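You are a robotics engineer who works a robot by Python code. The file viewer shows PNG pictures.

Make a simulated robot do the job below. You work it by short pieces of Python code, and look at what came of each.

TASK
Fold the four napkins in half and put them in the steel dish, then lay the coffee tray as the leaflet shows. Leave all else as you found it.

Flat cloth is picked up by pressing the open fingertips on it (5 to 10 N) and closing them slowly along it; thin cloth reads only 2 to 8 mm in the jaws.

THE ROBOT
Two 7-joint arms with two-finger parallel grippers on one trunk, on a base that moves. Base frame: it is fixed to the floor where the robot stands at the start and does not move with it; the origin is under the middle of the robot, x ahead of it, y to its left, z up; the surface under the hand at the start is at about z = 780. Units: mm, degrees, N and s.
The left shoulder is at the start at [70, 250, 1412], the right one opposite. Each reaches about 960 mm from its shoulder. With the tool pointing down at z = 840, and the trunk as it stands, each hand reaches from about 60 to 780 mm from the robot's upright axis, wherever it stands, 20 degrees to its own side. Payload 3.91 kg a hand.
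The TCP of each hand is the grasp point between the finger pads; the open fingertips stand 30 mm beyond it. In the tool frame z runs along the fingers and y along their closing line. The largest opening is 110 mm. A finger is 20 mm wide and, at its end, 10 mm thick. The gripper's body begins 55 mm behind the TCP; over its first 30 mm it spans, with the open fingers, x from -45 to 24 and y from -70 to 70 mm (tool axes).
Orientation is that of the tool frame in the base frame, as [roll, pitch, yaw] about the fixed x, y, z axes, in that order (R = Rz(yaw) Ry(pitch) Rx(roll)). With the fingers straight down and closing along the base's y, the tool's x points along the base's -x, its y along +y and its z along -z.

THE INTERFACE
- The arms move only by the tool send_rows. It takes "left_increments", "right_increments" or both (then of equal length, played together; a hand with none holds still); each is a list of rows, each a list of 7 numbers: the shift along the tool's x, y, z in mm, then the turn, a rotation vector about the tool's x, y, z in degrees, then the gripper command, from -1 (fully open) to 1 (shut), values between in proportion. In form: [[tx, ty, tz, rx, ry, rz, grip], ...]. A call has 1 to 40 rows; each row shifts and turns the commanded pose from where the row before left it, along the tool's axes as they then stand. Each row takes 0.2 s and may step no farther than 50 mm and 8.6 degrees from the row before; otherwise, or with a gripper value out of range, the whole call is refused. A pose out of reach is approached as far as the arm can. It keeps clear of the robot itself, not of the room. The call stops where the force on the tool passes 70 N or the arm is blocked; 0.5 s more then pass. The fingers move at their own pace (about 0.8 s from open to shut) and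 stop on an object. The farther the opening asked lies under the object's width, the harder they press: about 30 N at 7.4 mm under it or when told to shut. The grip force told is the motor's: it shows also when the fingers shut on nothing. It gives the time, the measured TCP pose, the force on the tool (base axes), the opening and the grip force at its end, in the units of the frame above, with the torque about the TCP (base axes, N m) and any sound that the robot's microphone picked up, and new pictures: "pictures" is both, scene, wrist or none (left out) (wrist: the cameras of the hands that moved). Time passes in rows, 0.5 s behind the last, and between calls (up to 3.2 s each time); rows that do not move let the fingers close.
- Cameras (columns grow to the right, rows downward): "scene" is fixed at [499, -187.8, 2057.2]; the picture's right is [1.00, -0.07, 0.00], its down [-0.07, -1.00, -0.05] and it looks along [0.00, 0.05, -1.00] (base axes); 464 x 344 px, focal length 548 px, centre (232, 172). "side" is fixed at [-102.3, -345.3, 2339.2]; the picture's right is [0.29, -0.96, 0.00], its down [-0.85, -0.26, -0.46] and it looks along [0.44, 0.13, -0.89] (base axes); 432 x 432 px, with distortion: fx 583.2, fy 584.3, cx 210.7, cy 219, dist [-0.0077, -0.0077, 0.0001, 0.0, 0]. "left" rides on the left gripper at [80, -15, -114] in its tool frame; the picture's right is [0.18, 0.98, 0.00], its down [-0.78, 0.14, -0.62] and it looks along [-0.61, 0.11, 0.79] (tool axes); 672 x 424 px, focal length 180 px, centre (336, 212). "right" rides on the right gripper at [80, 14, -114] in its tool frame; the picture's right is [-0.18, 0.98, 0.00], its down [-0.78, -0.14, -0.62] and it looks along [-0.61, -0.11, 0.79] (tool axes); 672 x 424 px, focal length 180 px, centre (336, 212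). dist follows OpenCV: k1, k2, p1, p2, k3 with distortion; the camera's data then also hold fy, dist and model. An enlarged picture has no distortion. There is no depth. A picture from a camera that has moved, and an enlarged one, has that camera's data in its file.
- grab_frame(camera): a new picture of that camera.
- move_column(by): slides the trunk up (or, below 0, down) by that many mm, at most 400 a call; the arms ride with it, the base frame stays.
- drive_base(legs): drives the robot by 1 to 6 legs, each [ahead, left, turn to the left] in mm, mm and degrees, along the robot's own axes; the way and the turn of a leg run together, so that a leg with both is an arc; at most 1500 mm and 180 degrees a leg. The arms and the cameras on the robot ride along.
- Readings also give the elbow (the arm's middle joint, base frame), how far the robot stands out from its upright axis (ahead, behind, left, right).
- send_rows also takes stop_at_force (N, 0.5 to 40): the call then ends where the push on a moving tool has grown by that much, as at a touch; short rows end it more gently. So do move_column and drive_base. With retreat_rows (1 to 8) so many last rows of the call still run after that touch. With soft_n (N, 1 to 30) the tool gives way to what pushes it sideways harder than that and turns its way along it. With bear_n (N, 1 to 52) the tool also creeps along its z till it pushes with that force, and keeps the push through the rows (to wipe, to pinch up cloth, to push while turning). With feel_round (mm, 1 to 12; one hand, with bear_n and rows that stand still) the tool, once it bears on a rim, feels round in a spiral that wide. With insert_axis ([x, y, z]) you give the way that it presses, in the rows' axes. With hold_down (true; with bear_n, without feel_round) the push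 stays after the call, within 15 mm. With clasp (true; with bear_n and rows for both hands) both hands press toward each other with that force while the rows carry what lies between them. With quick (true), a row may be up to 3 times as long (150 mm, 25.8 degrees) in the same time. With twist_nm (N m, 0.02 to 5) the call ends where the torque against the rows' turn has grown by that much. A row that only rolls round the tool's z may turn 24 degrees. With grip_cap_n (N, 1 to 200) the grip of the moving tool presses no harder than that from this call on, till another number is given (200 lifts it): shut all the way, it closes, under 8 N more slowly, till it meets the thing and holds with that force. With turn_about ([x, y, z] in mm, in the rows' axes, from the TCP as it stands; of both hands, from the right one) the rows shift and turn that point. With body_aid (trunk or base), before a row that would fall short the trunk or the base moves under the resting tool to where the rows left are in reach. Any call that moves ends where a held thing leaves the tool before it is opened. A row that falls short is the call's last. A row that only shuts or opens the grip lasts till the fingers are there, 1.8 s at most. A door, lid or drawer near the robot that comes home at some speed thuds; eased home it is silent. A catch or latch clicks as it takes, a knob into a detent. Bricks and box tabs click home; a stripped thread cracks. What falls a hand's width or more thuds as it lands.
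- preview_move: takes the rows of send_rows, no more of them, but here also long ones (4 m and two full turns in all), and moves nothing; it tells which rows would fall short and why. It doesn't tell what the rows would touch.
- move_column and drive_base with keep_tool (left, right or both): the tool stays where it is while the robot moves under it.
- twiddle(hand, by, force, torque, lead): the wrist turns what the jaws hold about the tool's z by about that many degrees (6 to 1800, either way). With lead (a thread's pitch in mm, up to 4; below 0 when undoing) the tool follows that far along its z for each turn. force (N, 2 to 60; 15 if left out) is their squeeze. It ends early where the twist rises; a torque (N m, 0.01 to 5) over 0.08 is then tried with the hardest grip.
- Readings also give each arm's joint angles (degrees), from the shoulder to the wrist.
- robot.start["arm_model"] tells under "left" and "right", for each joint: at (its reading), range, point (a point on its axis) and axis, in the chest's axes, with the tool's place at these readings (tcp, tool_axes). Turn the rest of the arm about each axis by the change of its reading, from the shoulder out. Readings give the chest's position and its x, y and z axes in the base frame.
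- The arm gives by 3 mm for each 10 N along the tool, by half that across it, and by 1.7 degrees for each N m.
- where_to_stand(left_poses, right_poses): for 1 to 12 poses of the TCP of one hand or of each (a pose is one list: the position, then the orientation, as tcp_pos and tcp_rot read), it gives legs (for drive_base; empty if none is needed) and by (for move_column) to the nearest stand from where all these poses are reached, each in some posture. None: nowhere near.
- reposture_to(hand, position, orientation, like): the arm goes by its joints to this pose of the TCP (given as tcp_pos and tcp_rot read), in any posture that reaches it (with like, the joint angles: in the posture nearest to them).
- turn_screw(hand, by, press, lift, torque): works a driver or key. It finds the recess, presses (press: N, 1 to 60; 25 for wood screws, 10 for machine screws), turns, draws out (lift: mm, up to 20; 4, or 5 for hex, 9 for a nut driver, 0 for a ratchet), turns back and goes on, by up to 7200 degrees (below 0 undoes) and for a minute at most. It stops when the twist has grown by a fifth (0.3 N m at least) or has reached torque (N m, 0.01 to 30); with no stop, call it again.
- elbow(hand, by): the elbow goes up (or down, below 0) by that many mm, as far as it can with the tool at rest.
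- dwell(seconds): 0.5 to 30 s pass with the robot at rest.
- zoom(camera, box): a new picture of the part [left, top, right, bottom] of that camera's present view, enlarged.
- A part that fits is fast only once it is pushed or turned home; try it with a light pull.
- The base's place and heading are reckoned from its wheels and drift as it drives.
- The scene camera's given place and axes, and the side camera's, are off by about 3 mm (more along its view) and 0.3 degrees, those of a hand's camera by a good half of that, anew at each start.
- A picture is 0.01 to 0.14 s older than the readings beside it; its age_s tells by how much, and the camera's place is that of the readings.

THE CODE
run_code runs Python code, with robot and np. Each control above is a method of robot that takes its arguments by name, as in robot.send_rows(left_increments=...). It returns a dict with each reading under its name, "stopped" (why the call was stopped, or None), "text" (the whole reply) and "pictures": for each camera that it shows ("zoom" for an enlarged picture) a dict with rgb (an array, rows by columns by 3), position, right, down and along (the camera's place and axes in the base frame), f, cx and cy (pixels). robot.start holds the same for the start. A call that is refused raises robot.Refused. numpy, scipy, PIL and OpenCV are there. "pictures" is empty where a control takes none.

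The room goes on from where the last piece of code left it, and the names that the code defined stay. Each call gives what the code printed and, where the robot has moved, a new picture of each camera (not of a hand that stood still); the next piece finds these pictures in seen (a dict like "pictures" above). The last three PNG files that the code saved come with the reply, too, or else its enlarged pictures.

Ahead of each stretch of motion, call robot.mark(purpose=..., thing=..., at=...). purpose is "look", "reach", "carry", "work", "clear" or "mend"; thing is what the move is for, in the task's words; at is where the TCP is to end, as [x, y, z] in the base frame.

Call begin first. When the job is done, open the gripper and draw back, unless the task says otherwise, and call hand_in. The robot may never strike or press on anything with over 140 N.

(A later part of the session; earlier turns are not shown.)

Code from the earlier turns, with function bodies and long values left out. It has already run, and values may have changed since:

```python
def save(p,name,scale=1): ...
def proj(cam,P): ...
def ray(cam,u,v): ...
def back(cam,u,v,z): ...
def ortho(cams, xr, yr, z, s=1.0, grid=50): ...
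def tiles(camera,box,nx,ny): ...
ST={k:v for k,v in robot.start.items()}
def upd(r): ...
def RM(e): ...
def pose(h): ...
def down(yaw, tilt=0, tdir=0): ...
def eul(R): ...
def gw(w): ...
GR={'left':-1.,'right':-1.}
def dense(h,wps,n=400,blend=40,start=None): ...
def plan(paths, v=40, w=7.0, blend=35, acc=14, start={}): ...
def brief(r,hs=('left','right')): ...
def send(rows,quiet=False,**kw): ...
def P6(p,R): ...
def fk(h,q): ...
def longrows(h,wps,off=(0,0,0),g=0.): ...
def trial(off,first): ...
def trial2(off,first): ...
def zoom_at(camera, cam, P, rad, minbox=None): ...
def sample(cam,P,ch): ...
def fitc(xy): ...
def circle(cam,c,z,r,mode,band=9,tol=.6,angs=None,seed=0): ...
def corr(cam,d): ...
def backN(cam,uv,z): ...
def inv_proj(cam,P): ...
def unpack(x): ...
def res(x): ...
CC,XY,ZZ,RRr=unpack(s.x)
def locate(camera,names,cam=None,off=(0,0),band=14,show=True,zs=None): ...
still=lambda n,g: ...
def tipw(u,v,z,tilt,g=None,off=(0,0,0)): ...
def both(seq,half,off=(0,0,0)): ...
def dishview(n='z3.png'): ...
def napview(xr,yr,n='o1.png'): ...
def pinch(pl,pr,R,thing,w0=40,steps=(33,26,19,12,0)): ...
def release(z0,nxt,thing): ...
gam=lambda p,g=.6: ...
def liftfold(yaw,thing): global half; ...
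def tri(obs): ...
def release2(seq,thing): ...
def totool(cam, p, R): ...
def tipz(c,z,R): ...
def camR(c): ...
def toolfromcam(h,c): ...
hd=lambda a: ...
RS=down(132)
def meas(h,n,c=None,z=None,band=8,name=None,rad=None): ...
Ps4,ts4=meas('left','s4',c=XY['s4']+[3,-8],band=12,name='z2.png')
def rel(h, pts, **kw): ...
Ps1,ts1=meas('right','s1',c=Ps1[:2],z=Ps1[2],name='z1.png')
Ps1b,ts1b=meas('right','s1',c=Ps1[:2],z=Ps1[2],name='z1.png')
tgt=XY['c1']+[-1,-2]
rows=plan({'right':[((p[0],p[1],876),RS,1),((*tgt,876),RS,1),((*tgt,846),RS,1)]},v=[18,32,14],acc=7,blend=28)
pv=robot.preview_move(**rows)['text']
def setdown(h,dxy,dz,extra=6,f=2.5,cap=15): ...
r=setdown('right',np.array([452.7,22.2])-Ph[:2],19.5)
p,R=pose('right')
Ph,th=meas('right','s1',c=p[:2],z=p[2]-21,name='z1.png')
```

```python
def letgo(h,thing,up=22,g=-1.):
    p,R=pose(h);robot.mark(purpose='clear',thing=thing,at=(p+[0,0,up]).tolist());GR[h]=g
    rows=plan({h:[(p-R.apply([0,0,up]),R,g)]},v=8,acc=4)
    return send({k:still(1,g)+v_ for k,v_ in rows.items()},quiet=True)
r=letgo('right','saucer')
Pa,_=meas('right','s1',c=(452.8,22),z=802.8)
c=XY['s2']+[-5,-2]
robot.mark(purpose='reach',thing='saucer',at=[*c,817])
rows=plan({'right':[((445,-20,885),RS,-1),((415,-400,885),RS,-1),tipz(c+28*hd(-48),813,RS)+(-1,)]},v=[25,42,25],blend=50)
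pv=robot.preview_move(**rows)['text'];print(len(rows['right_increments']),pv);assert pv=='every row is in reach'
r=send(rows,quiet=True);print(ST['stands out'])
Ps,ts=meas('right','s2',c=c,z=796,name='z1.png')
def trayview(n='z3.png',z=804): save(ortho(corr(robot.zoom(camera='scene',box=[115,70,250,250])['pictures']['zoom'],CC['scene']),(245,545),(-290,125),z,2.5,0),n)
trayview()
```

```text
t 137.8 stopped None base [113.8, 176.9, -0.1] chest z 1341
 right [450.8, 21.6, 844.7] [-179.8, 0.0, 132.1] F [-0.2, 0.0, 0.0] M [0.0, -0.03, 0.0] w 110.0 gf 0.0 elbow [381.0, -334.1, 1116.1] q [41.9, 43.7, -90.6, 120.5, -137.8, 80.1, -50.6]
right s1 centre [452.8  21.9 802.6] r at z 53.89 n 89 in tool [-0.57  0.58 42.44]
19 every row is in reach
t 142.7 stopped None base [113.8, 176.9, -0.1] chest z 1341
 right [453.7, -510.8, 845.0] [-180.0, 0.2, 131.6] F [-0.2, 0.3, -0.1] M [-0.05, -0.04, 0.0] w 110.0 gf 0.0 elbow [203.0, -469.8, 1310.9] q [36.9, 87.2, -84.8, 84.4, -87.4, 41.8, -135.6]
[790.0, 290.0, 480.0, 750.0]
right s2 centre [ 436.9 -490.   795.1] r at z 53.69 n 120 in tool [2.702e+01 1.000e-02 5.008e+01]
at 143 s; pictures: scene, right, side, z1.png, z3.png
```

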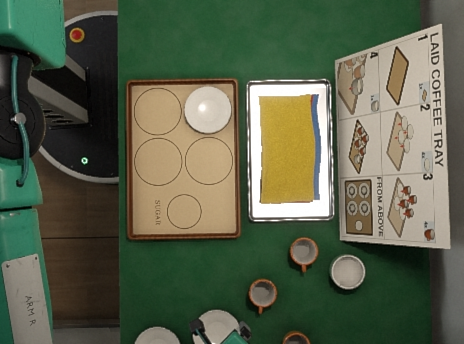

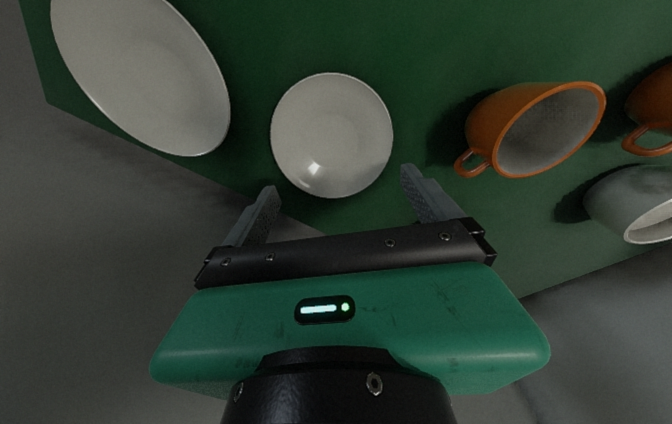

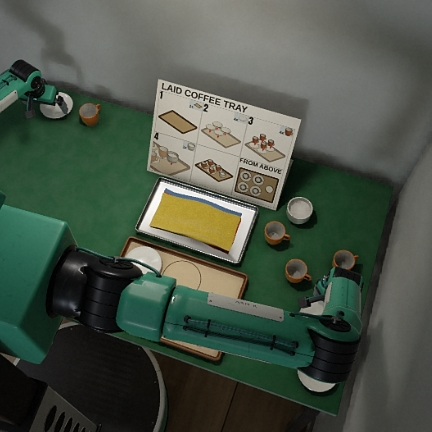

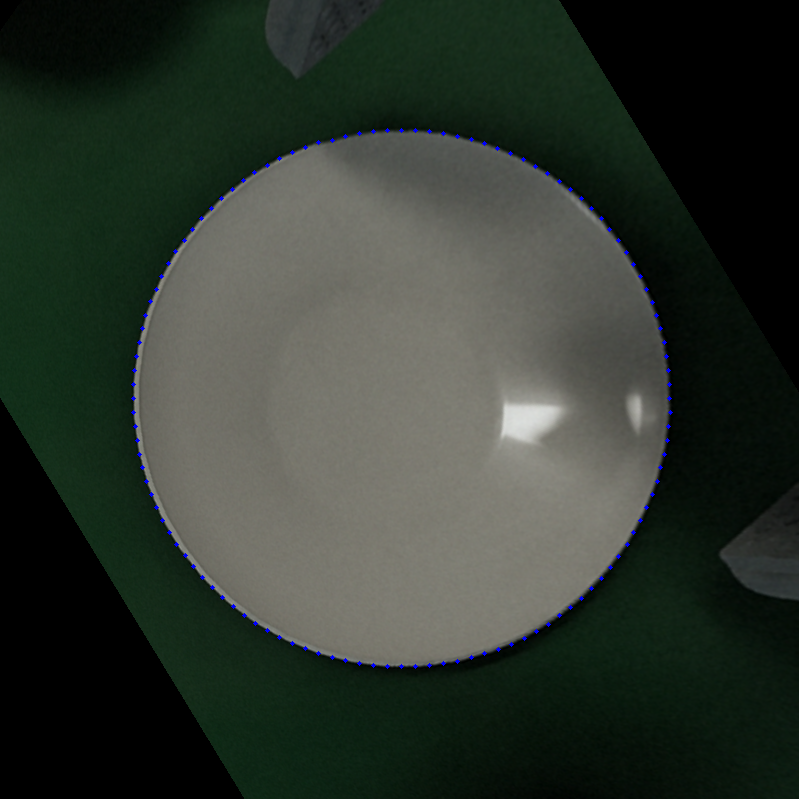

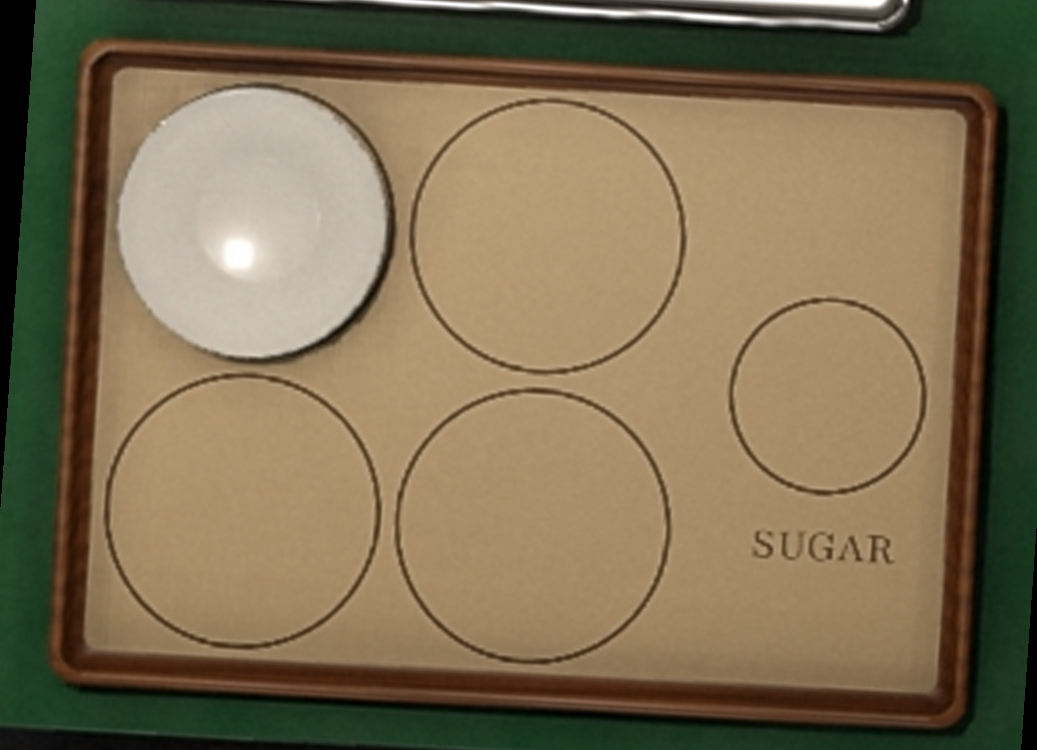

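```python
def swoop(h,n,P,t):
    p,R=pose(h);up=R.inv().apply([0,0,1.]);t=np.array(t)
    end=t-[0,0,21.]                     # rim 21 mm beyond the TCP
    drop=-(end@up);flat=end+drop*up;lat=np.array([0,t[1],0])
    rows=rel(h,[lat-up*min(14,drop*.45),lat-up*drop,end],v=[10,10,7],acc=5,blend=7)
    r=send(rows,quiet=True,stop_at_force=6)
    Pb,tb=meas(h,n,c=P[:2],z=P[2])
    assert not r['stopped'] and abs(tb[0])<4 and abs(tb[2]-21)<3,(tb,)
    r=send({h+'_increments':still(1,1.)},quiet=True,grip_cap_n=15)
    assert 104<ST[h+'_gripper_width']<109
    return Pb,tb
swoop('right','s2',Ps,ts)
robot.mark(purpose='carry',thing='saucer',at=[446,-95,824])
p,R=pose('right');tgt=XY['c2']+[-4.5,-2.5]
rows=plan({'right':[((p[0],p[1],880),RS,1),((405,-380,880),RS,1),((*tgt,878),RS,1),((*tgt,846),RS,1)]},v=[18,30,32,14],acc=7,blend=30)
pv=robot.preview_move(**rows)['text'];print(len(rows['right_increments']),pv);assert pv=='every row is in reach'
r=send(rows,quiet=True,grip_cap_n=15)
p,R=pose('right')
Ph,th=meas('right','s1',c=p[:2],z=p[2]-21,name='z1.png')
Pc3,_=meas('right','c3');Pc4,_=meas('right','c4',name='z2.png')
```

```text
t 145.3 stopped None base [113.8, 176.9, -0.1] chest z 1341
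 right [435.4, -489.9, 815.0] [-180.0, 0.2, 131.6] F [-0.1, 0.0, -0.1] M [0.0, -0.01, -0.01] w 110.0 gf 0.1 elbow [206.9, -469.0, 1301.1] q [33.9, 85.8, -86.4, 86.0, -90.8, 37.2, -131.1]
right s2 centre [ 436.9 -490.   794.7] r at z 53.8 n 108 in tool [-0.74  0.14 20.69]
t 145.9 stopped None base [113.8, 176.9, -0.1] chest z 1341
 right [435.2, -489.7, 815.0] [-180.0, 0.0, 131.6] F [-0.1, -0.3, 0.1] M [0.02, -0.03, -0.01] w 106.5 gf 13.5 elbow [206.9, -469.0, 1301.1] q [33.9, 85.8, -86.4, 86.0, -90.7, 37.3, -131.2]
22 every row is in reach
t 150.6 stopped None base [113.8, 176.9, -0.1] chest z 1340
 right [444.6, -95.1, 846.1] [-179.9, 0.2, 132.1] F [-0.1, 0.0, -0.5] M [-0.01, -0.02, 0.0] w 106.5 gf 14.1 elbow [315.1, -412.1, 1180.1] q [40.4, 61.1, -89.4, 123.5, -136.0, 69.8, -61.1]
right s1 centre [446.2 -95.3 825.9] r at z 54.31 n 74 in tool [-9.300e-01  2.000e-02  2.056e+01]
right c3 centre [334.6  28.2 786.4] r at z 54.34 n 18 in tool [1.6564e+02 1.0000e-02 5.9350e+01]
right c4 centre [328.6 -89.2 786. ] r at z 54.23 n 100 in tool [ 82.54 -83.1   60.25]
at 151 s; pictures: scene, right, side, z1.png, z2.png
```

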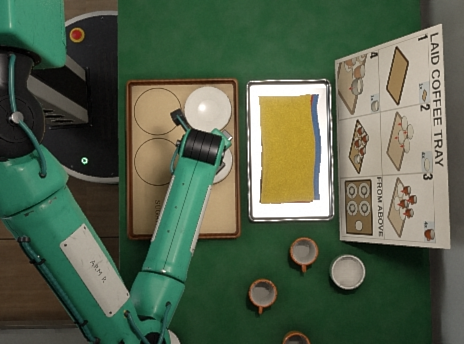

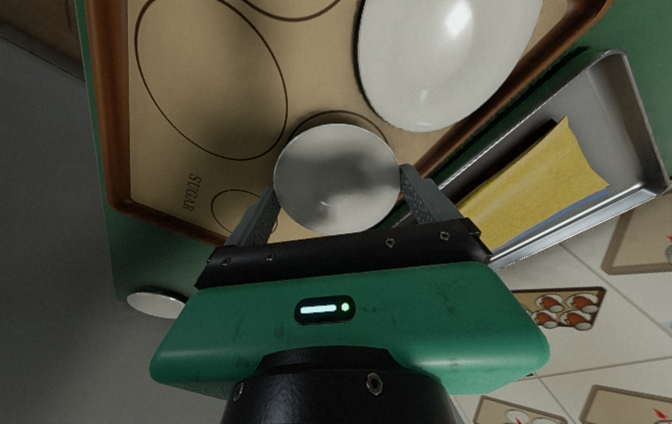

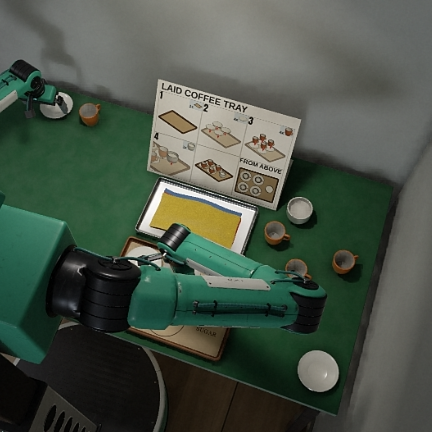

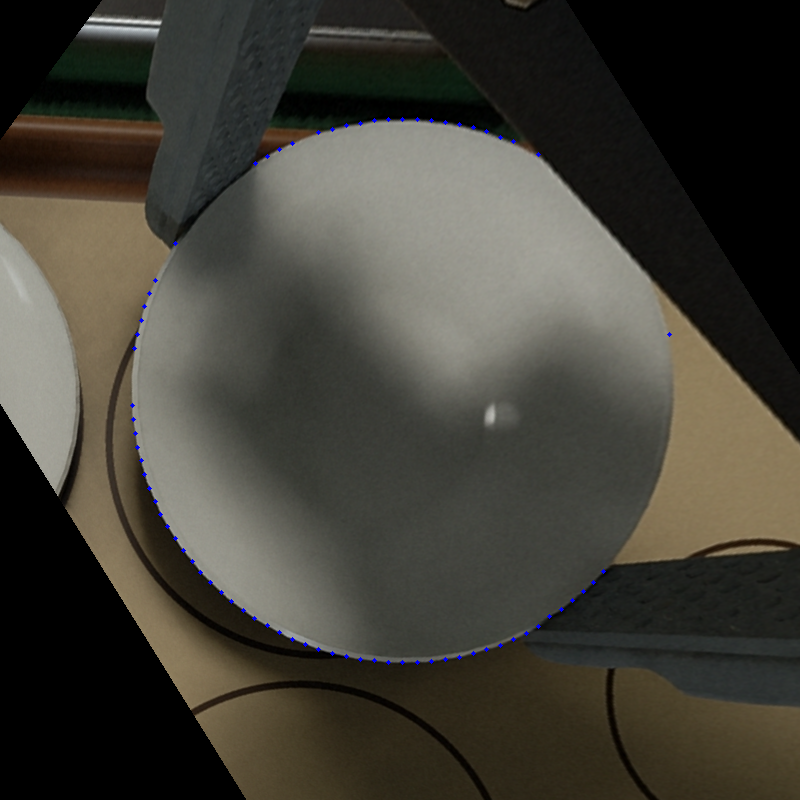

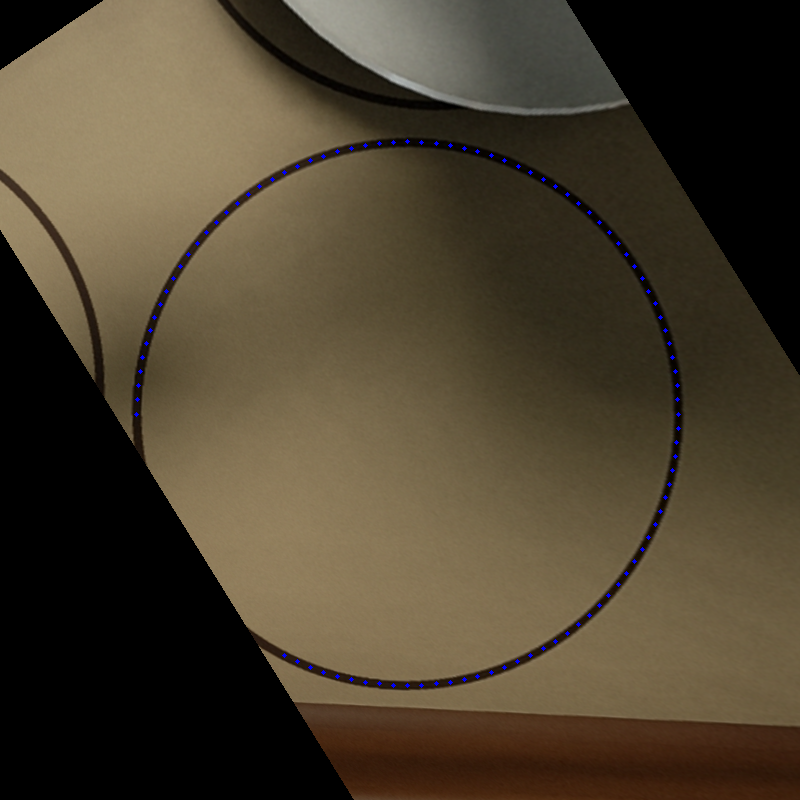

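```python
r=setdown('right',Pc4[:2]+XY['c2']-XY['c4']-Ph[:2],Ph[2]-802.4)
assert r['stopped']
r=letgo('right','saucer')
c=XY['s3']+[-5,-2.5];R3=down(105)
robot.mark(purpose='reach',thing='saucer',at=[*c,816])
rows=plan({'right':[((425,-145,878),down(130),-1),((315,-420,868),down(110),-1),tipz(c+28*hd(105),813,R3)+(-1,)]},v=[25,42,25],blend=50)
pv=robot.preview_move(**rows)['text'];print(len(rows['right_increments']),pv);assert pv=='every row is in reach'
r=send(rows,quiet=True);print(ST['stands out'])
Ps,ts=meas('right','s3',c=c,z=795,name='z1.png')
trayview()
```

```text
t 153.3 stopped stopped in row 11 (right hand): the force on the tool changed by as much as was asked; the commanded pose now lies on the row's line, as far along as the tool got base [113.8, 176.9, -0.1] chest z 1341
 right [443.9, -94.8, 822.6] [-179.9, 0.2, 132.1] F [-0.4, 0.1, -0.5] M [0.02, -0.04, 0.01] w 106.5 gf 14.0 elbow [319.0, -406.0, 1171.9] q [39.8, 59.5, -91.4, 120.1, -137.7, 67.1, -60.9]
t 155.3 stopped None base [113.8, 176.9, -0.1] chest z 1341
 right [444.1, -95.3, 844.2] [-179.9, 0.2, 132.1] F [-0.3, 0.0, -0.1] M [0.0, -0.04, -0.01] w 110.0 gf 0.1 elbow [316.9, -412.0, 1181.9] q [41.1, 60.9, -90.5, 123.0, -136.1, 69.1, -60.9]
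15 every row is in reach
t 158.8 stopped None base [113.8, 176.9, -0.1] chest z 1340
 right [293.0, -492.5, 841.9] [-179.8, -0.2, 104.9] F [-0.3, 0.0, 0.0] M [-0.01, -0.04, 0.0] w 110.0 gf 0.0 elbow [154.9, -470.0, 1377.9] q [28.8, 99.2, -97.3, 98.8, -90.3, 21.8, -105.9]
[790.0, 290.0, 480.0, 720.0]
right s3 centre [ 299.6 -518.9  794.5] r at z 53.82 n 110 in tool [-27.15  -1.3   47.47]
at 159 s; pictures: scene, right, side, z1.png, z3.png
```

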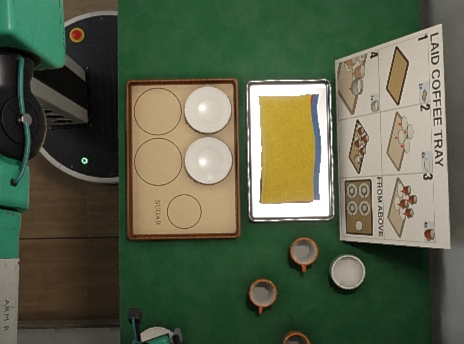

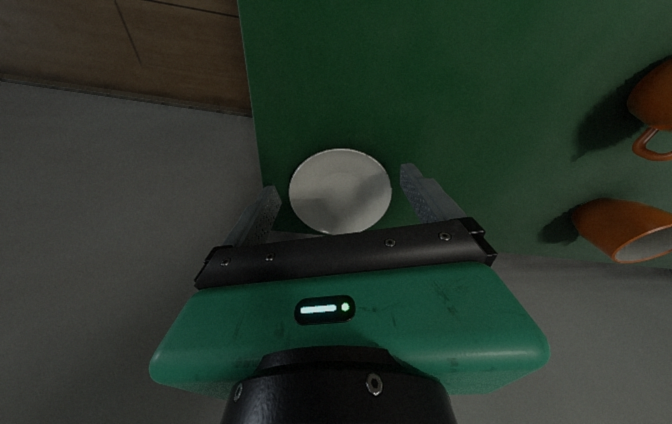

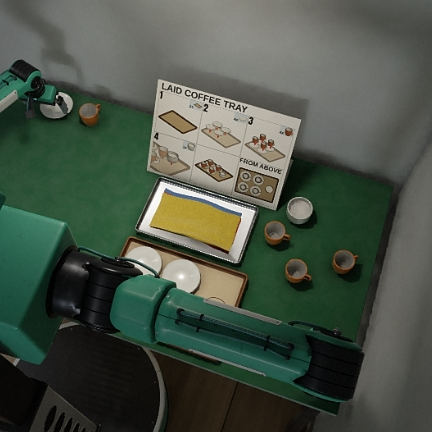

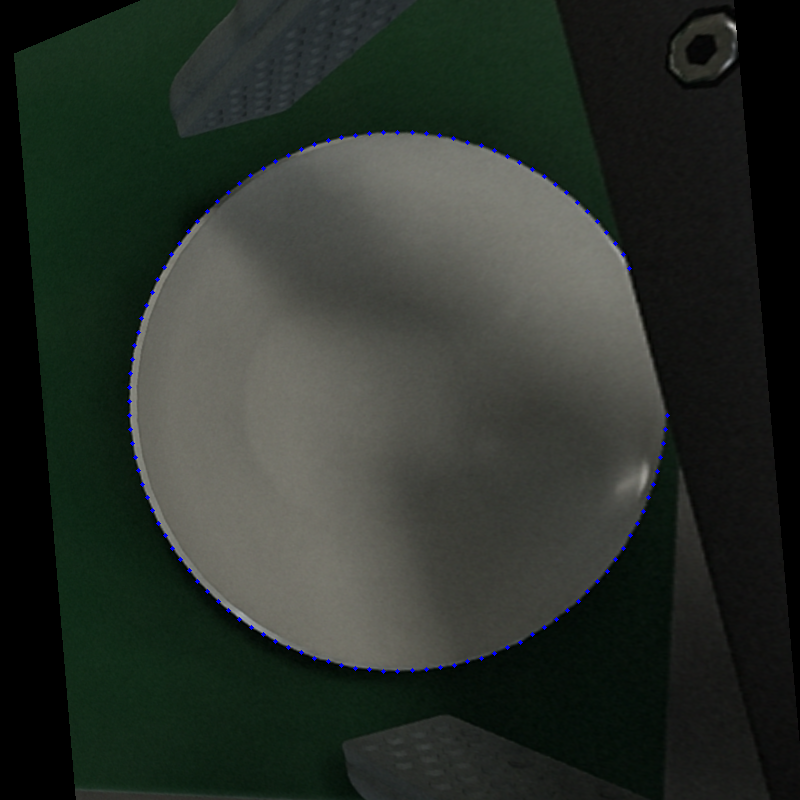

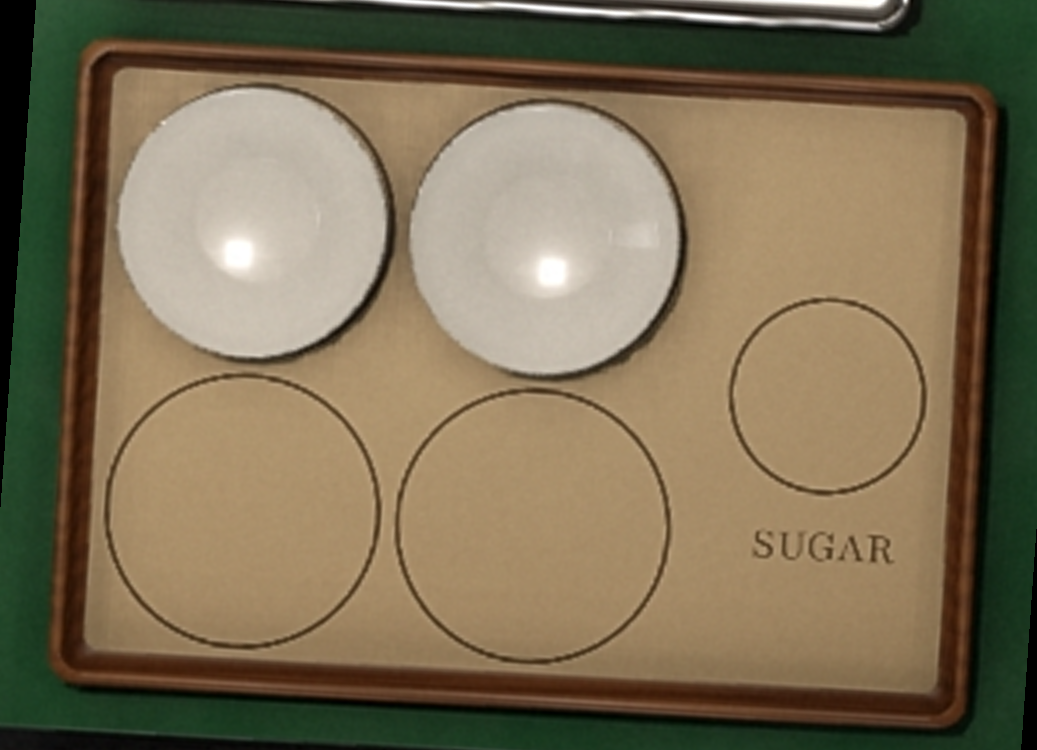

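```python
swoop('right','s3',Ps,ts)
robot.mark(purpose='carry',thing='saucer',at=[327,-89,823])
p,R=pose('right');tgt=XY['c4']+[-5.5,-2.3]
rows=plan({'right':[((p[0]+3,p[1]+6,868),R3,1),((*tgt,870),RS,1),((*tgt,846),RS,1)]},v=[18,32,14],acc=7,blend=28)
pv=robot.preview_move(**rows)['text'];print(len(rows['right_increments']),pv);assert pv=='every row is in reach'
r=send(rows,quiet=True,grip_cap_n=15)
p,R=pose('right')
Ph,th=meas('right','s1',c=p[:2],z=p[2]-21,name='z1.png')
Pc3,_=meas('right','c3',name='z2.png')
```

```text
t 161.5 stopped None base [113.8, 176.9, -0.1] chest z 1340
 right [298.8, -519.1, 815.5] [-179.8, -0.2, 104.9] F [-0.1, 0.3, 0.1] M [-0.05, -0.02, 0.0] w 110.0 gf 0.0 elbow [169.0, -472.0, 1352.1] q [28.6, 95.0, -98.1, 90.9, -79.8, 20.9, -116.6]
right s3 centre [ 299.6 -519.4  794.5] r at z 53.95 n 112 in tool [-0.35 -0.23 21.29]
t 162.4 stopped None base [113.8, 176.9, -0.1] chest z 1340
 right [298.9, -519.2, 815.1] [179.9, -0.2, 105.0] F [-0.4, -0.4, 0.5] M [-0.05, -0.01, 0.01] w 106.5 gf 13.9 elbow [169.0, -472.0, 1352.1] q [28.5, 95.0, -98.2, 90.8, -79.3, 20.6, -117.1]
21 every row is in reach
t 167.0 stopped None base [113.8, 176.9, -0.1] chest z 1342
 right [327.1, -88.3, 844.2] [-179.8, 0.1, 132.1] F [-0.2, 0.0, -0.8] M [-0.01, -0.02, -0.01] w 106.5 gf 13.4 elbow [278.1, -425.1, 1181.0] q [32.6, 64.7, -98.1, 133.8, -153.1, 69.8, -48.3]
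right s1 centre [328.  -87.7 823.8] r at z 54.22 n 67 in tool [ 0.23  0.   20.74]
right c3 centre [334.7  28.8 786.7] r at z 54.44 n 74 in tool [82.32 83.08 57.43]
at 167 s; pictures: scene, right, side, z1.png, z2.png
```

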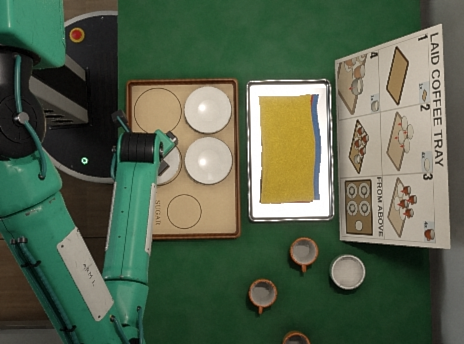

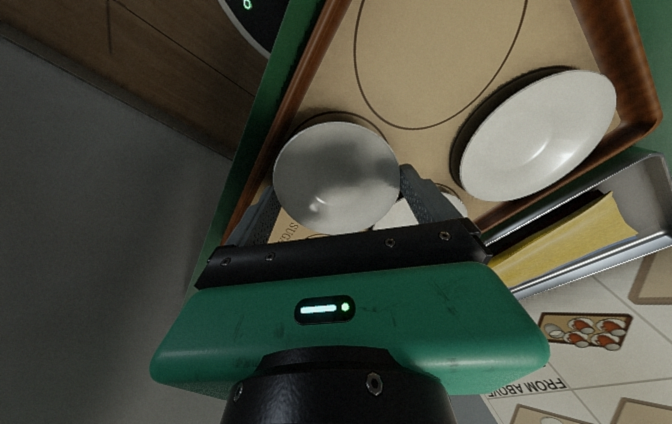

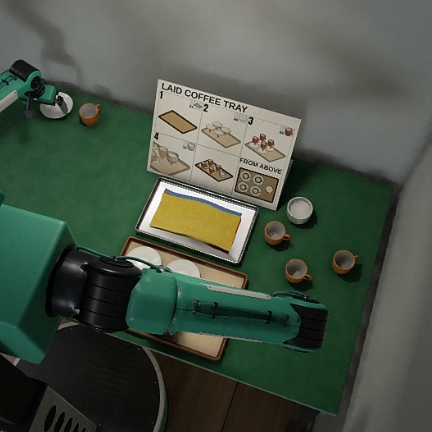

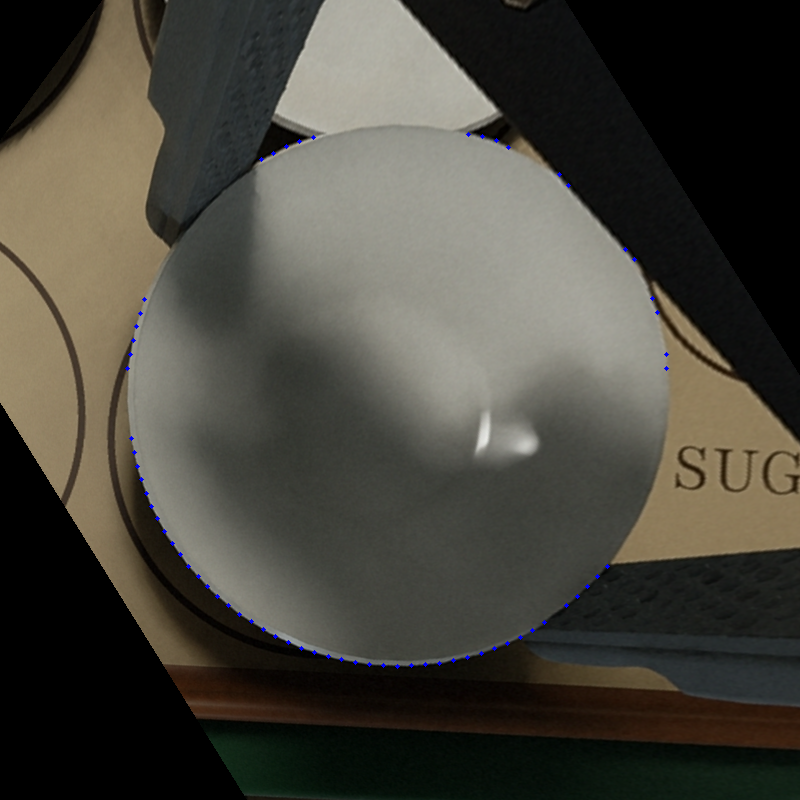

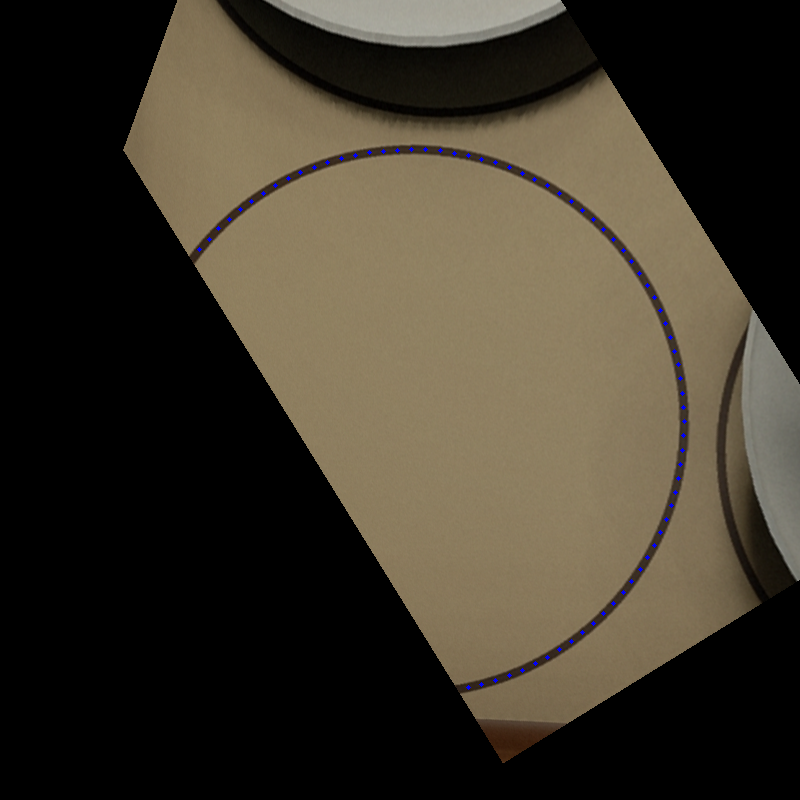

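```python
r=setdown('right',Pc3[:2]+XY['c4']-XY['c3']-Ph[:2],Ph[2]-802.8)
assert r['stopped']
r=letgo('right','saucer')
c=XY['u1']+[-4,-2.5];g=gw(84)
robot.mark(purpose='reach',thing='cup',at=[*c,838])
rows=plan({'right':[((350,-115,880),down(128),-1),((540,-250,900),down(98),g),((*c,884),down(88),g)]},v=[25,42,30],blend=60)
pv=robot.preview_move(**rows)['text'];print(len(rows['right_increments']),pv);assert pv=='every row is in reach'
r=send(rows,quiet=True)
robot.mark(purpose='reach',thing='saucer',at=[901,477,821])
Ps4,ts4=meas('left','s4',c=Ps4[:2],z=Ps4[2])
swoop('left','s4',Ps4,ts4)
trayview()
```

```text
t 169.5 stopped stopped in row 10 (right hand): the force on the tool changed by as much as was asked; the commanded pose now lies on the row's line, as far along as the tool got base [113.8, 176.9, -0.1] chest z 1342
 right [327.2, -89.4, 823.0] [-179.8, 0.0, 132.1] F [-0.3, 0.2, -0.8] M [-0.03, -0.05, 0.0] w 106.5 gf 13.5 elbow [278.0, -419.9, 1172.0] q [31.3, 63.4, -98.3, 130.6, -154.3, 67.7, -48.5]
t 170.9 stopped None base [113.8, 176.9, -0.1] chest z 1342
 right [328.2, -89.8, 844.5] [-179.8, 0.0, 132.1] F [-0.5, 0.1, -0.2] M [-0.02, -0.06, -0.01] w 110.0 gf 0.1 elbow [276.2, -426.0, 1182.0] q [32.3, 64.9, -97.6, 133.8, -152.8, 69.6, -48.8]
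14 every row is in reach
t 174.1 stopped None base [113.8, 176.9, -0.1] chest z 1342
 right [643.2, -314.4, 884.7] [-180.0, -0.2, 88.2] F [-0.5, 0.3, -0.1] M [-0.04, -0.08, -0.01] w 83.9 gf 0.1 elbow [323.9, -428.8, 1235.1] q [52.6, 66.0, -79.7, 87.6, -104.6, 65.3, -64.8]
left s4 centre [906.  477.2 800.7] r at z 53.91 n 108 in tool [-25.07 -11.59  53.68]
t 177.4 stopped None base [113.8, 176.9, -0.1] chest z 1342
 left [902.2, 476.0, 820.5] [-179.9, 13.0, -175.0] F [0.5, 0.2, 0.3] M [-0.03, 0.06, -0.02] w 109.2 gf 0.1 elbow [506.1, 510.3, 1127.1] q [54.9, 14.0, -49.4, 28.7, 44.6, -60.6, 14.7]
left s4 centre [905.9 476.9 800.4] r at z 53.85 n 101 in tool [ 0.91  0.22 20.59]
t 178.1 stopped None base [113.8, 176.9, -0.1] chest z 1342
 left [901.3, 475.6, 820.9] [-180.0, 12.9, -175.0] F [0.5, 0.3, 0.0] M [-0.05, 0.07, -0.02] w 106.1 gf 14.5 elbow [505.9, 512.0, 1125.9] q [54.7, 14.2, -49.4, 29.2, 44.5, -60.9, 15.0]
at 178 s; pictures: scene, right, left, side, z3.png
```

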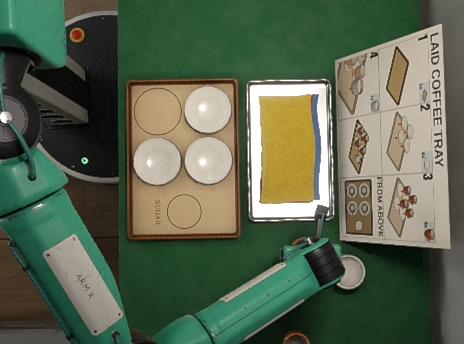

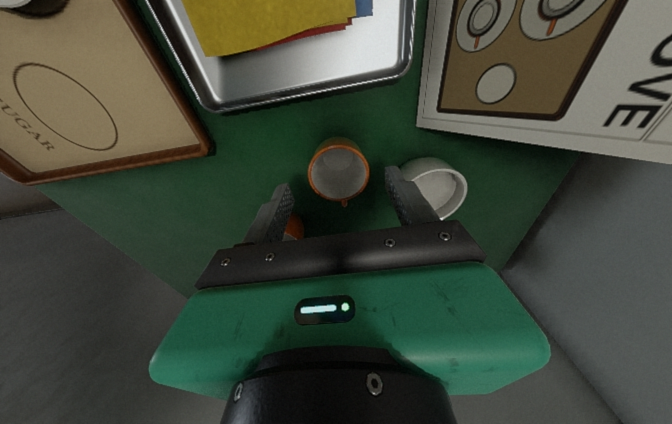

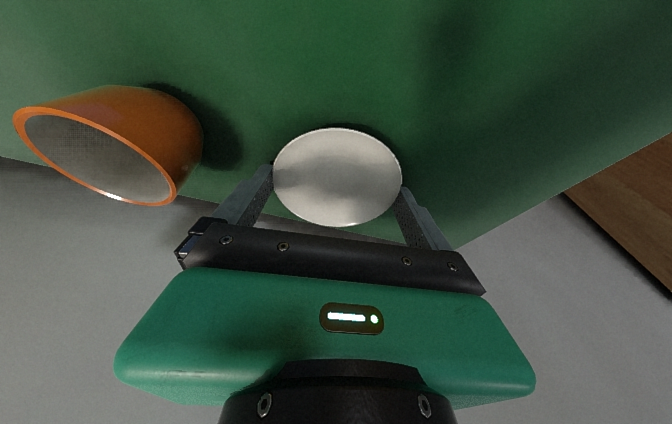

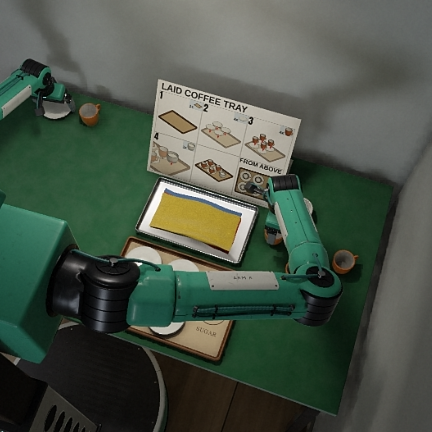

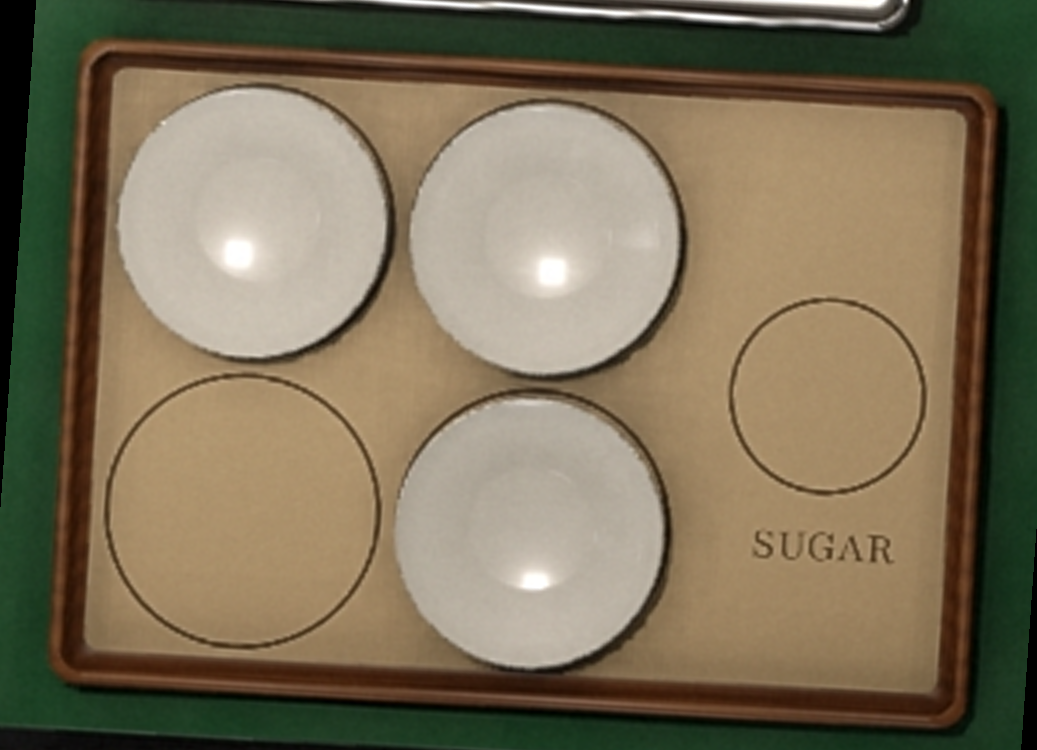

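```python
robot.mark(purpose='carry',thing='saucer',at=[335,30,826])
p,R=pose('left');RB=down(132,13,-48);tgt=XY['c3']+[-2,-5]-(21*RB.apply([0,0,1]))[:2]
rows=plan({'left':[((p[0]-6,p[1]+3,872),down(185,13,5),1),((740,420,878),down(175,13,-5),1),((*tgt,876),RB,1),((*tgt,850),RB,1)]},v=[18,34,34,14],acc=7,blend=30)
pv=robot.preview_move(**rows)['text'];print(len(rows['left_increments']),pv);assert pv=='every row is in reach'
r=send(rows,quiet=True,grip_cap_n=15)
p,R=pose('left');q=p+R.apply([0,0,21])
Ph,th=meas('left','s1',c=q[:2],z=q[2],name='z1.png')
Pc3,_=meas('left','c3',c=XY['c3']+[-2,-5],name='z2.png')
Pq,_=meas('left','s1',c=XY['c1']+[-2,-5],z=805,name='z3.png')
```

```text
30 every row is in reach
t 180.5 stopped stopped in row 4 (left hand): the held thing left the tool; the commanded pose is now the measured one base [113.8, 176.9, -0.1] chest z 1342
 left [892.6, 477.4, 861.4] [179.8, 13.1, -175.3] F [0.4, 0.6, 0.0] M [-0.05, 0.05, -0.03] w 61.2 gf 0.0 elbow [490.1, 550.0, 1120.9] q [52.7, 19.9, -49.0, 43.8, 43.4, -68.4, 20.3]
left s1 centre [909.9 483.7 831.8] r at z 49.91 n 21 in tool [-11.43   4.89  32.93]
Traceback (most recent call last):
  File "code52", line 8, in <module>
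    Pc3,_=meas('left','c3',c=XY['c3']+[-2,-5],name='z2.png')
          ~~~~^^^^^^^^^^^^^^^^^^^^^^^^^^^^^^^^^^^^^^^^^^^^^^
  File "code42", line 12, in meas
    z_=zoom_at(h,cam,(*c,z),r_+16)
  File "code9", line 8, in zoom_at
    return robot.zoom(camera=camera,box=b)['pictures']['zoom']
           ~~~~~~~~~~^^^^^^^^^^^^^^^^^^^^^
Refused: 470 is not a number from 0 to 424
at 183 s; pictures: scene, left, side, z1.png
```

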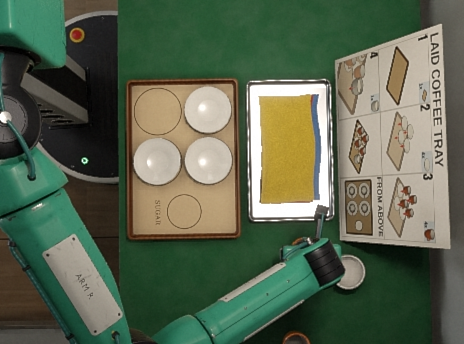

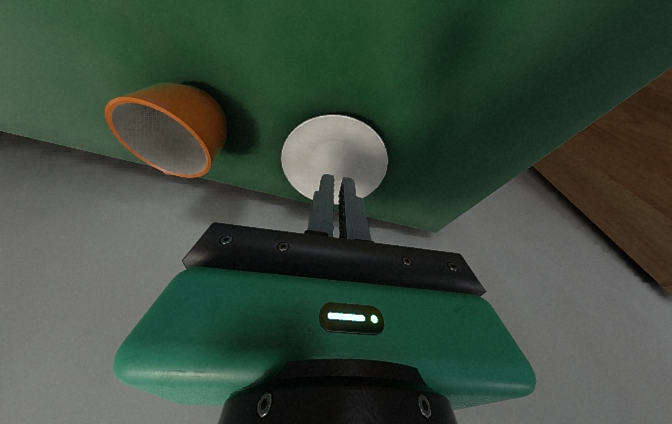

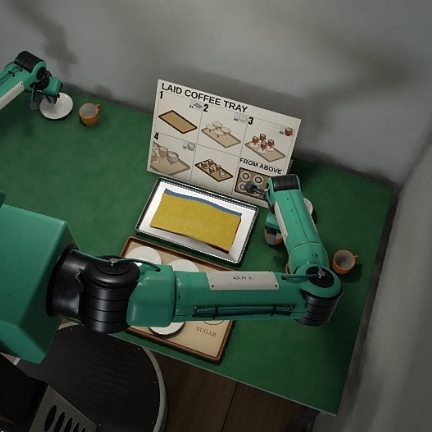

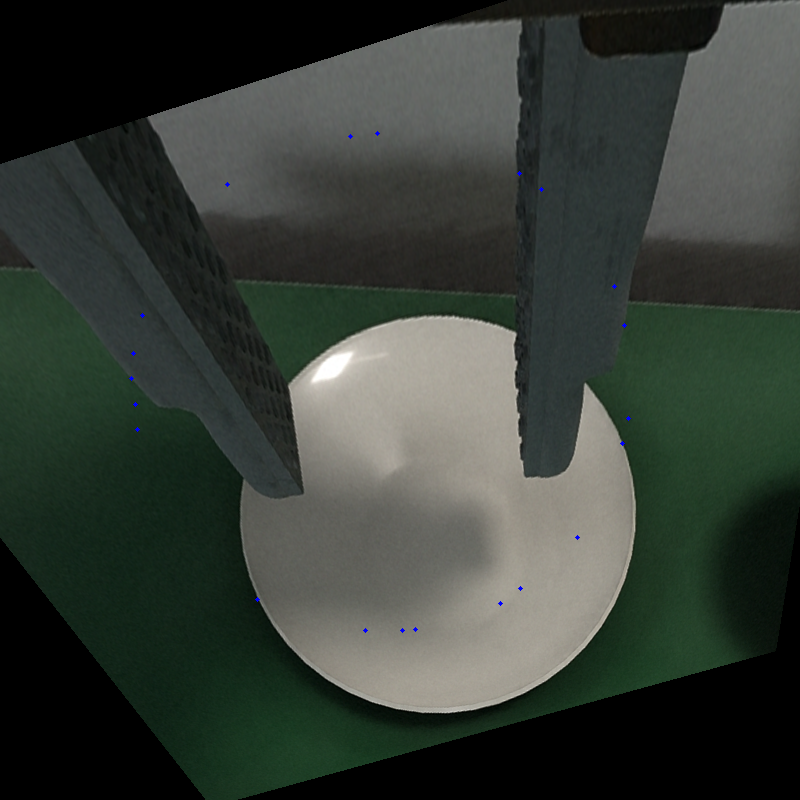

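```python
print(r['text'])
print(np.round(rows['left_increments'][:5],1))
Ps4n,ts4n=meas('left','s4',c=Ps4[:2],z=Ps4[2],band=12,name='z1.png')
save(robot.zoom(camera='side',box=[20,70,110,140])['pictures']['zoom'],'z2.png',2)
```

```text
t: 180.5
left_tcp_pos: [892.6, 477.4, 861.4]
left_tcp_rot: [179.8, 13.1, -175.3]
left_wrist_force: [0.4, 0.6, 0.0]
left_moment: [-0.05, 0.05, -0.03]
left_gripper_width: 61.2
left_grip_force: 0.0
left_joint angles: [52.7, 19.9, -49.0, 43.8, 43.4, -68.4, 20.3]
left_elbow: [490.1, 550.0, 1120.9]
right_tcp_pos: [642.8, -314.6, 884.3]
right_tcp_rot: [179.9, -0.1, 88.2]
right_wrist_force: [-0.4, 0.3, 0.2]
right_moment: [-0.04, -0.06, -0.01]
right_gripper_width: 83.9
right_grip_force: 0.1
right_joint angles: [52.5, 66.1, -79.7, 87.7, -104.7, 65.2, -64.7]
right_elbow: [323.9, -428.8, 1235.1]
left joints allow a turn about the tool's z of: [200.0, -170.0]
trunk travel left (down, up): [-777.0, 163.0]
robot x, y, heading: [113.8, 176.9, -0.1]
stands out: [810.0, 290.0, 450.0, 680.0]
chest position: [113.8, 176.9, 1341.6]
chest axes: [[1.0, -0.0002, -0.004], [0.0002, 1.0, 0.001], [0.004, -0.001, 1.0]]
stopped in row 4 (left hand): the held thing left the tool; the commanded pose is now the measured one
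[[ -0.6   0.4  -5.2  -0.   -0.    0.    1. ]
 [ -1.4   0.8 -11.9  -0.   -0.    0.    1. ]
 [ -1.2   0.9 -16.5   0.   -0.    0.    1. ]
 [  4.2  -0.8 -13.    0.1  -0.    0.4   1. ]
 [ 13.4  -3.8  -9.8   0.2  -0.    0.9   1. ]]
left s4 centre [905.  475.9 800.9] r at z 54.05 n 104 in tool [ 1.61 -2.29 62.17]
at 183 s; pictures: z1.png, z2.png
```

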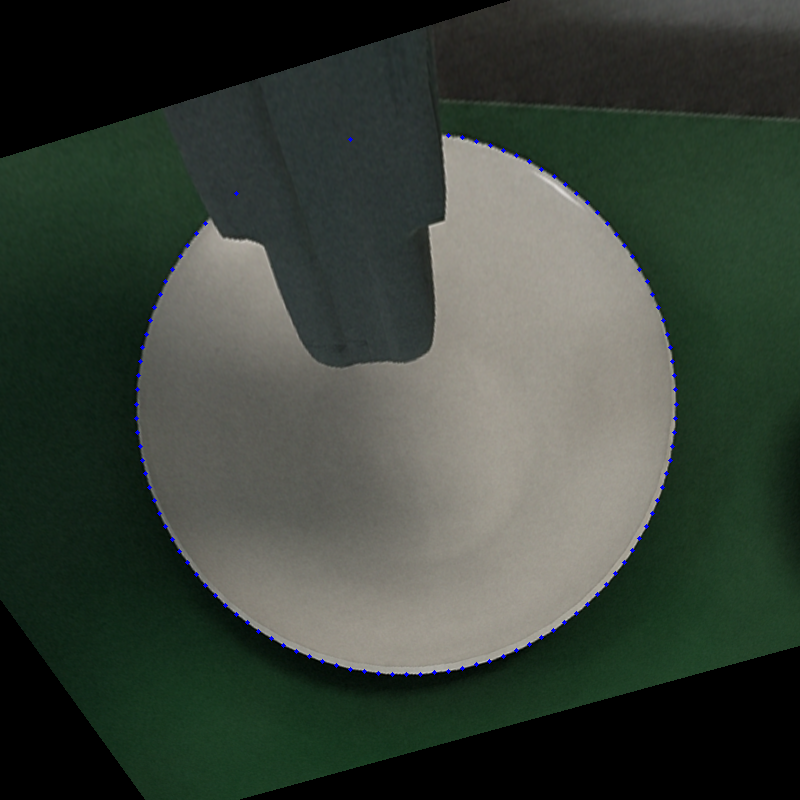

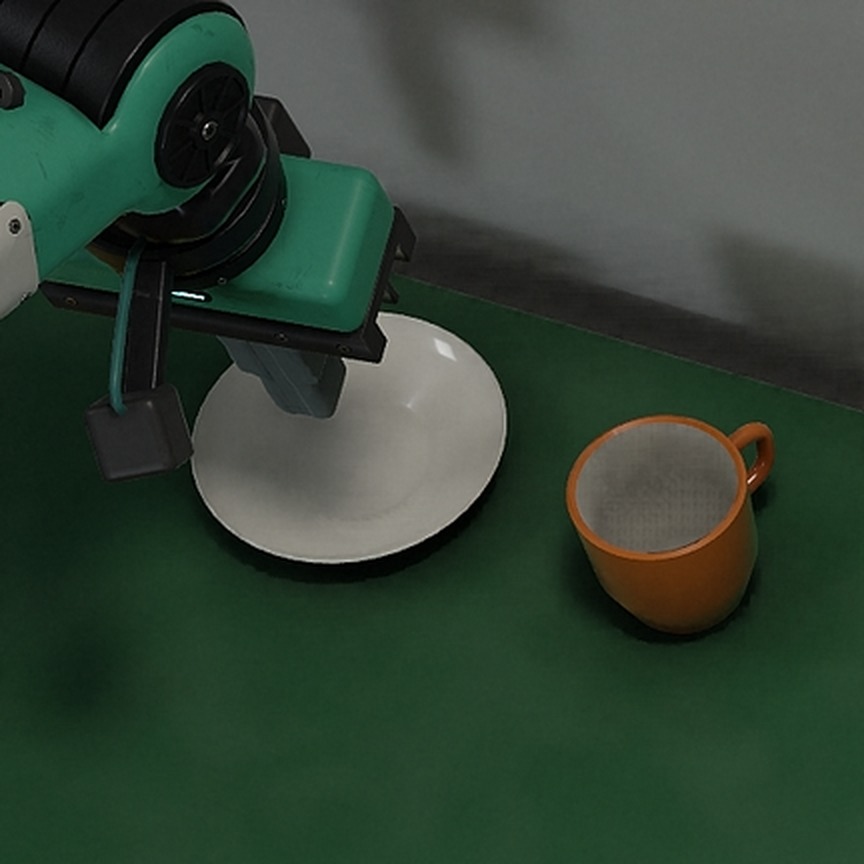

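```python
robot.mark(purpose='mend',thing='saucer',at=[901,476,818])
p,R=pose('left');GR['left']=-1.
up=R.inv().apply([0,0,1.]);fw=R.inv().apply([*hd(5),0.])
end=np.array(ts4n)-[0,0,18.]
hover=end-30*fw+up*32
rows=rel('left',[hover],v=6,acc=4)
r=send(rows,quiet=True)
Ps4,ts4=meas('left','s4',c=Ps4n[:2],z=Ps4n[2])
def swoop(h,n,P,t,depth=21.,cap=15):
    p,R=pose(h);up=R.inv().apply([0,0,1.]);t=np.array(t)
    end=t-[0,0,depth]
    drop=-(end@up);lat=np.array([0,t[1],0])
    rows=rel(h,[lat-up*min(14,drop*.45),lat-up*drop,end],v=[10,10,7],acc=5,blend=7)
    r=send(rows,quiet=True,stop_at_force=6)
    Pb,tb=meas(h,n,c=P[:2],z=P[2])
    assert not r['stopped'] and abs(tb[0])<4 and abs(tb[2]-depth)<3,(tb,)
    r=send({h+'_increments':still(1,1.)},quiet=True,grip_cap_n=cap)
    assert 103<ST[h+'_gripper_width']<109
    return Pb,tb
assert ST['left_gripper_width']>108.8
swoop('left','s4',Ps4,ts4,depth=18.,cap=24)
save(robot.zoom(camera='left',box=[240,120,440,246])['pictures']['zoom'],'z1.png',2)
save(robot.zoom(camera='side',box=[20,70,110,140])['pictures']['zoom'],'z2.png',2)
```

```text
t 184.3 stopped None base [113.8, 176.9, -0.1] chest z 1342
 left [870.4, 473.3, 850.9] [179.9, 13.1, -175.4] F [0.6, 0.2, -0.1] M [-0.02, 0.08, -0.02] w 110.0 gf 0.1 elbow [472.0, 565.9, 1106.1] q [49.2, 22.2, -48.9, 50.4, 42.5, -69.3, 23.4]
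left s4 centre [904.8 476.8 800.6] r at z 53.84 n 117 in tool [-22.41   0.09  57.04]
t 187.2 stopped None base [113.8, 176.9, -0.1] chest z 1342
 left [901.9, 475.7, 816.8] [180.0, 13.0, -175.5] F [0.4, 0.4, 0.4] M [-0.04, 0.06, -0.02] w 110.0 gf 0.0 elbow [505.9, 507.0, 1125.1] q [54.5, 13.6, -48.0, 28.0, 43.4, -60.3, 13.8]
left s4 centre [904.9 476.4 800.4] r at z 53.88 n 103 in tool [ 0.55 -0.04 17.02]
t 187.8 stopped None base [113.8, 176.9, -0.1] chest z 1342
 left [901.8, 475.8, 816.8] [179.9, 13.0, -175.5] F [0.6, 0.8, 0.9] M [-0.05, 0.07, -0.01] w 105.7 gf 22.4 elbow [506.2, 506.8, 1126.2] q [54.6, 13.5, -48.0, 27.9, 43.4, -60.3, 13.7]
at 188 s; pictures: scene, left, side, z1.png, z2.png
```

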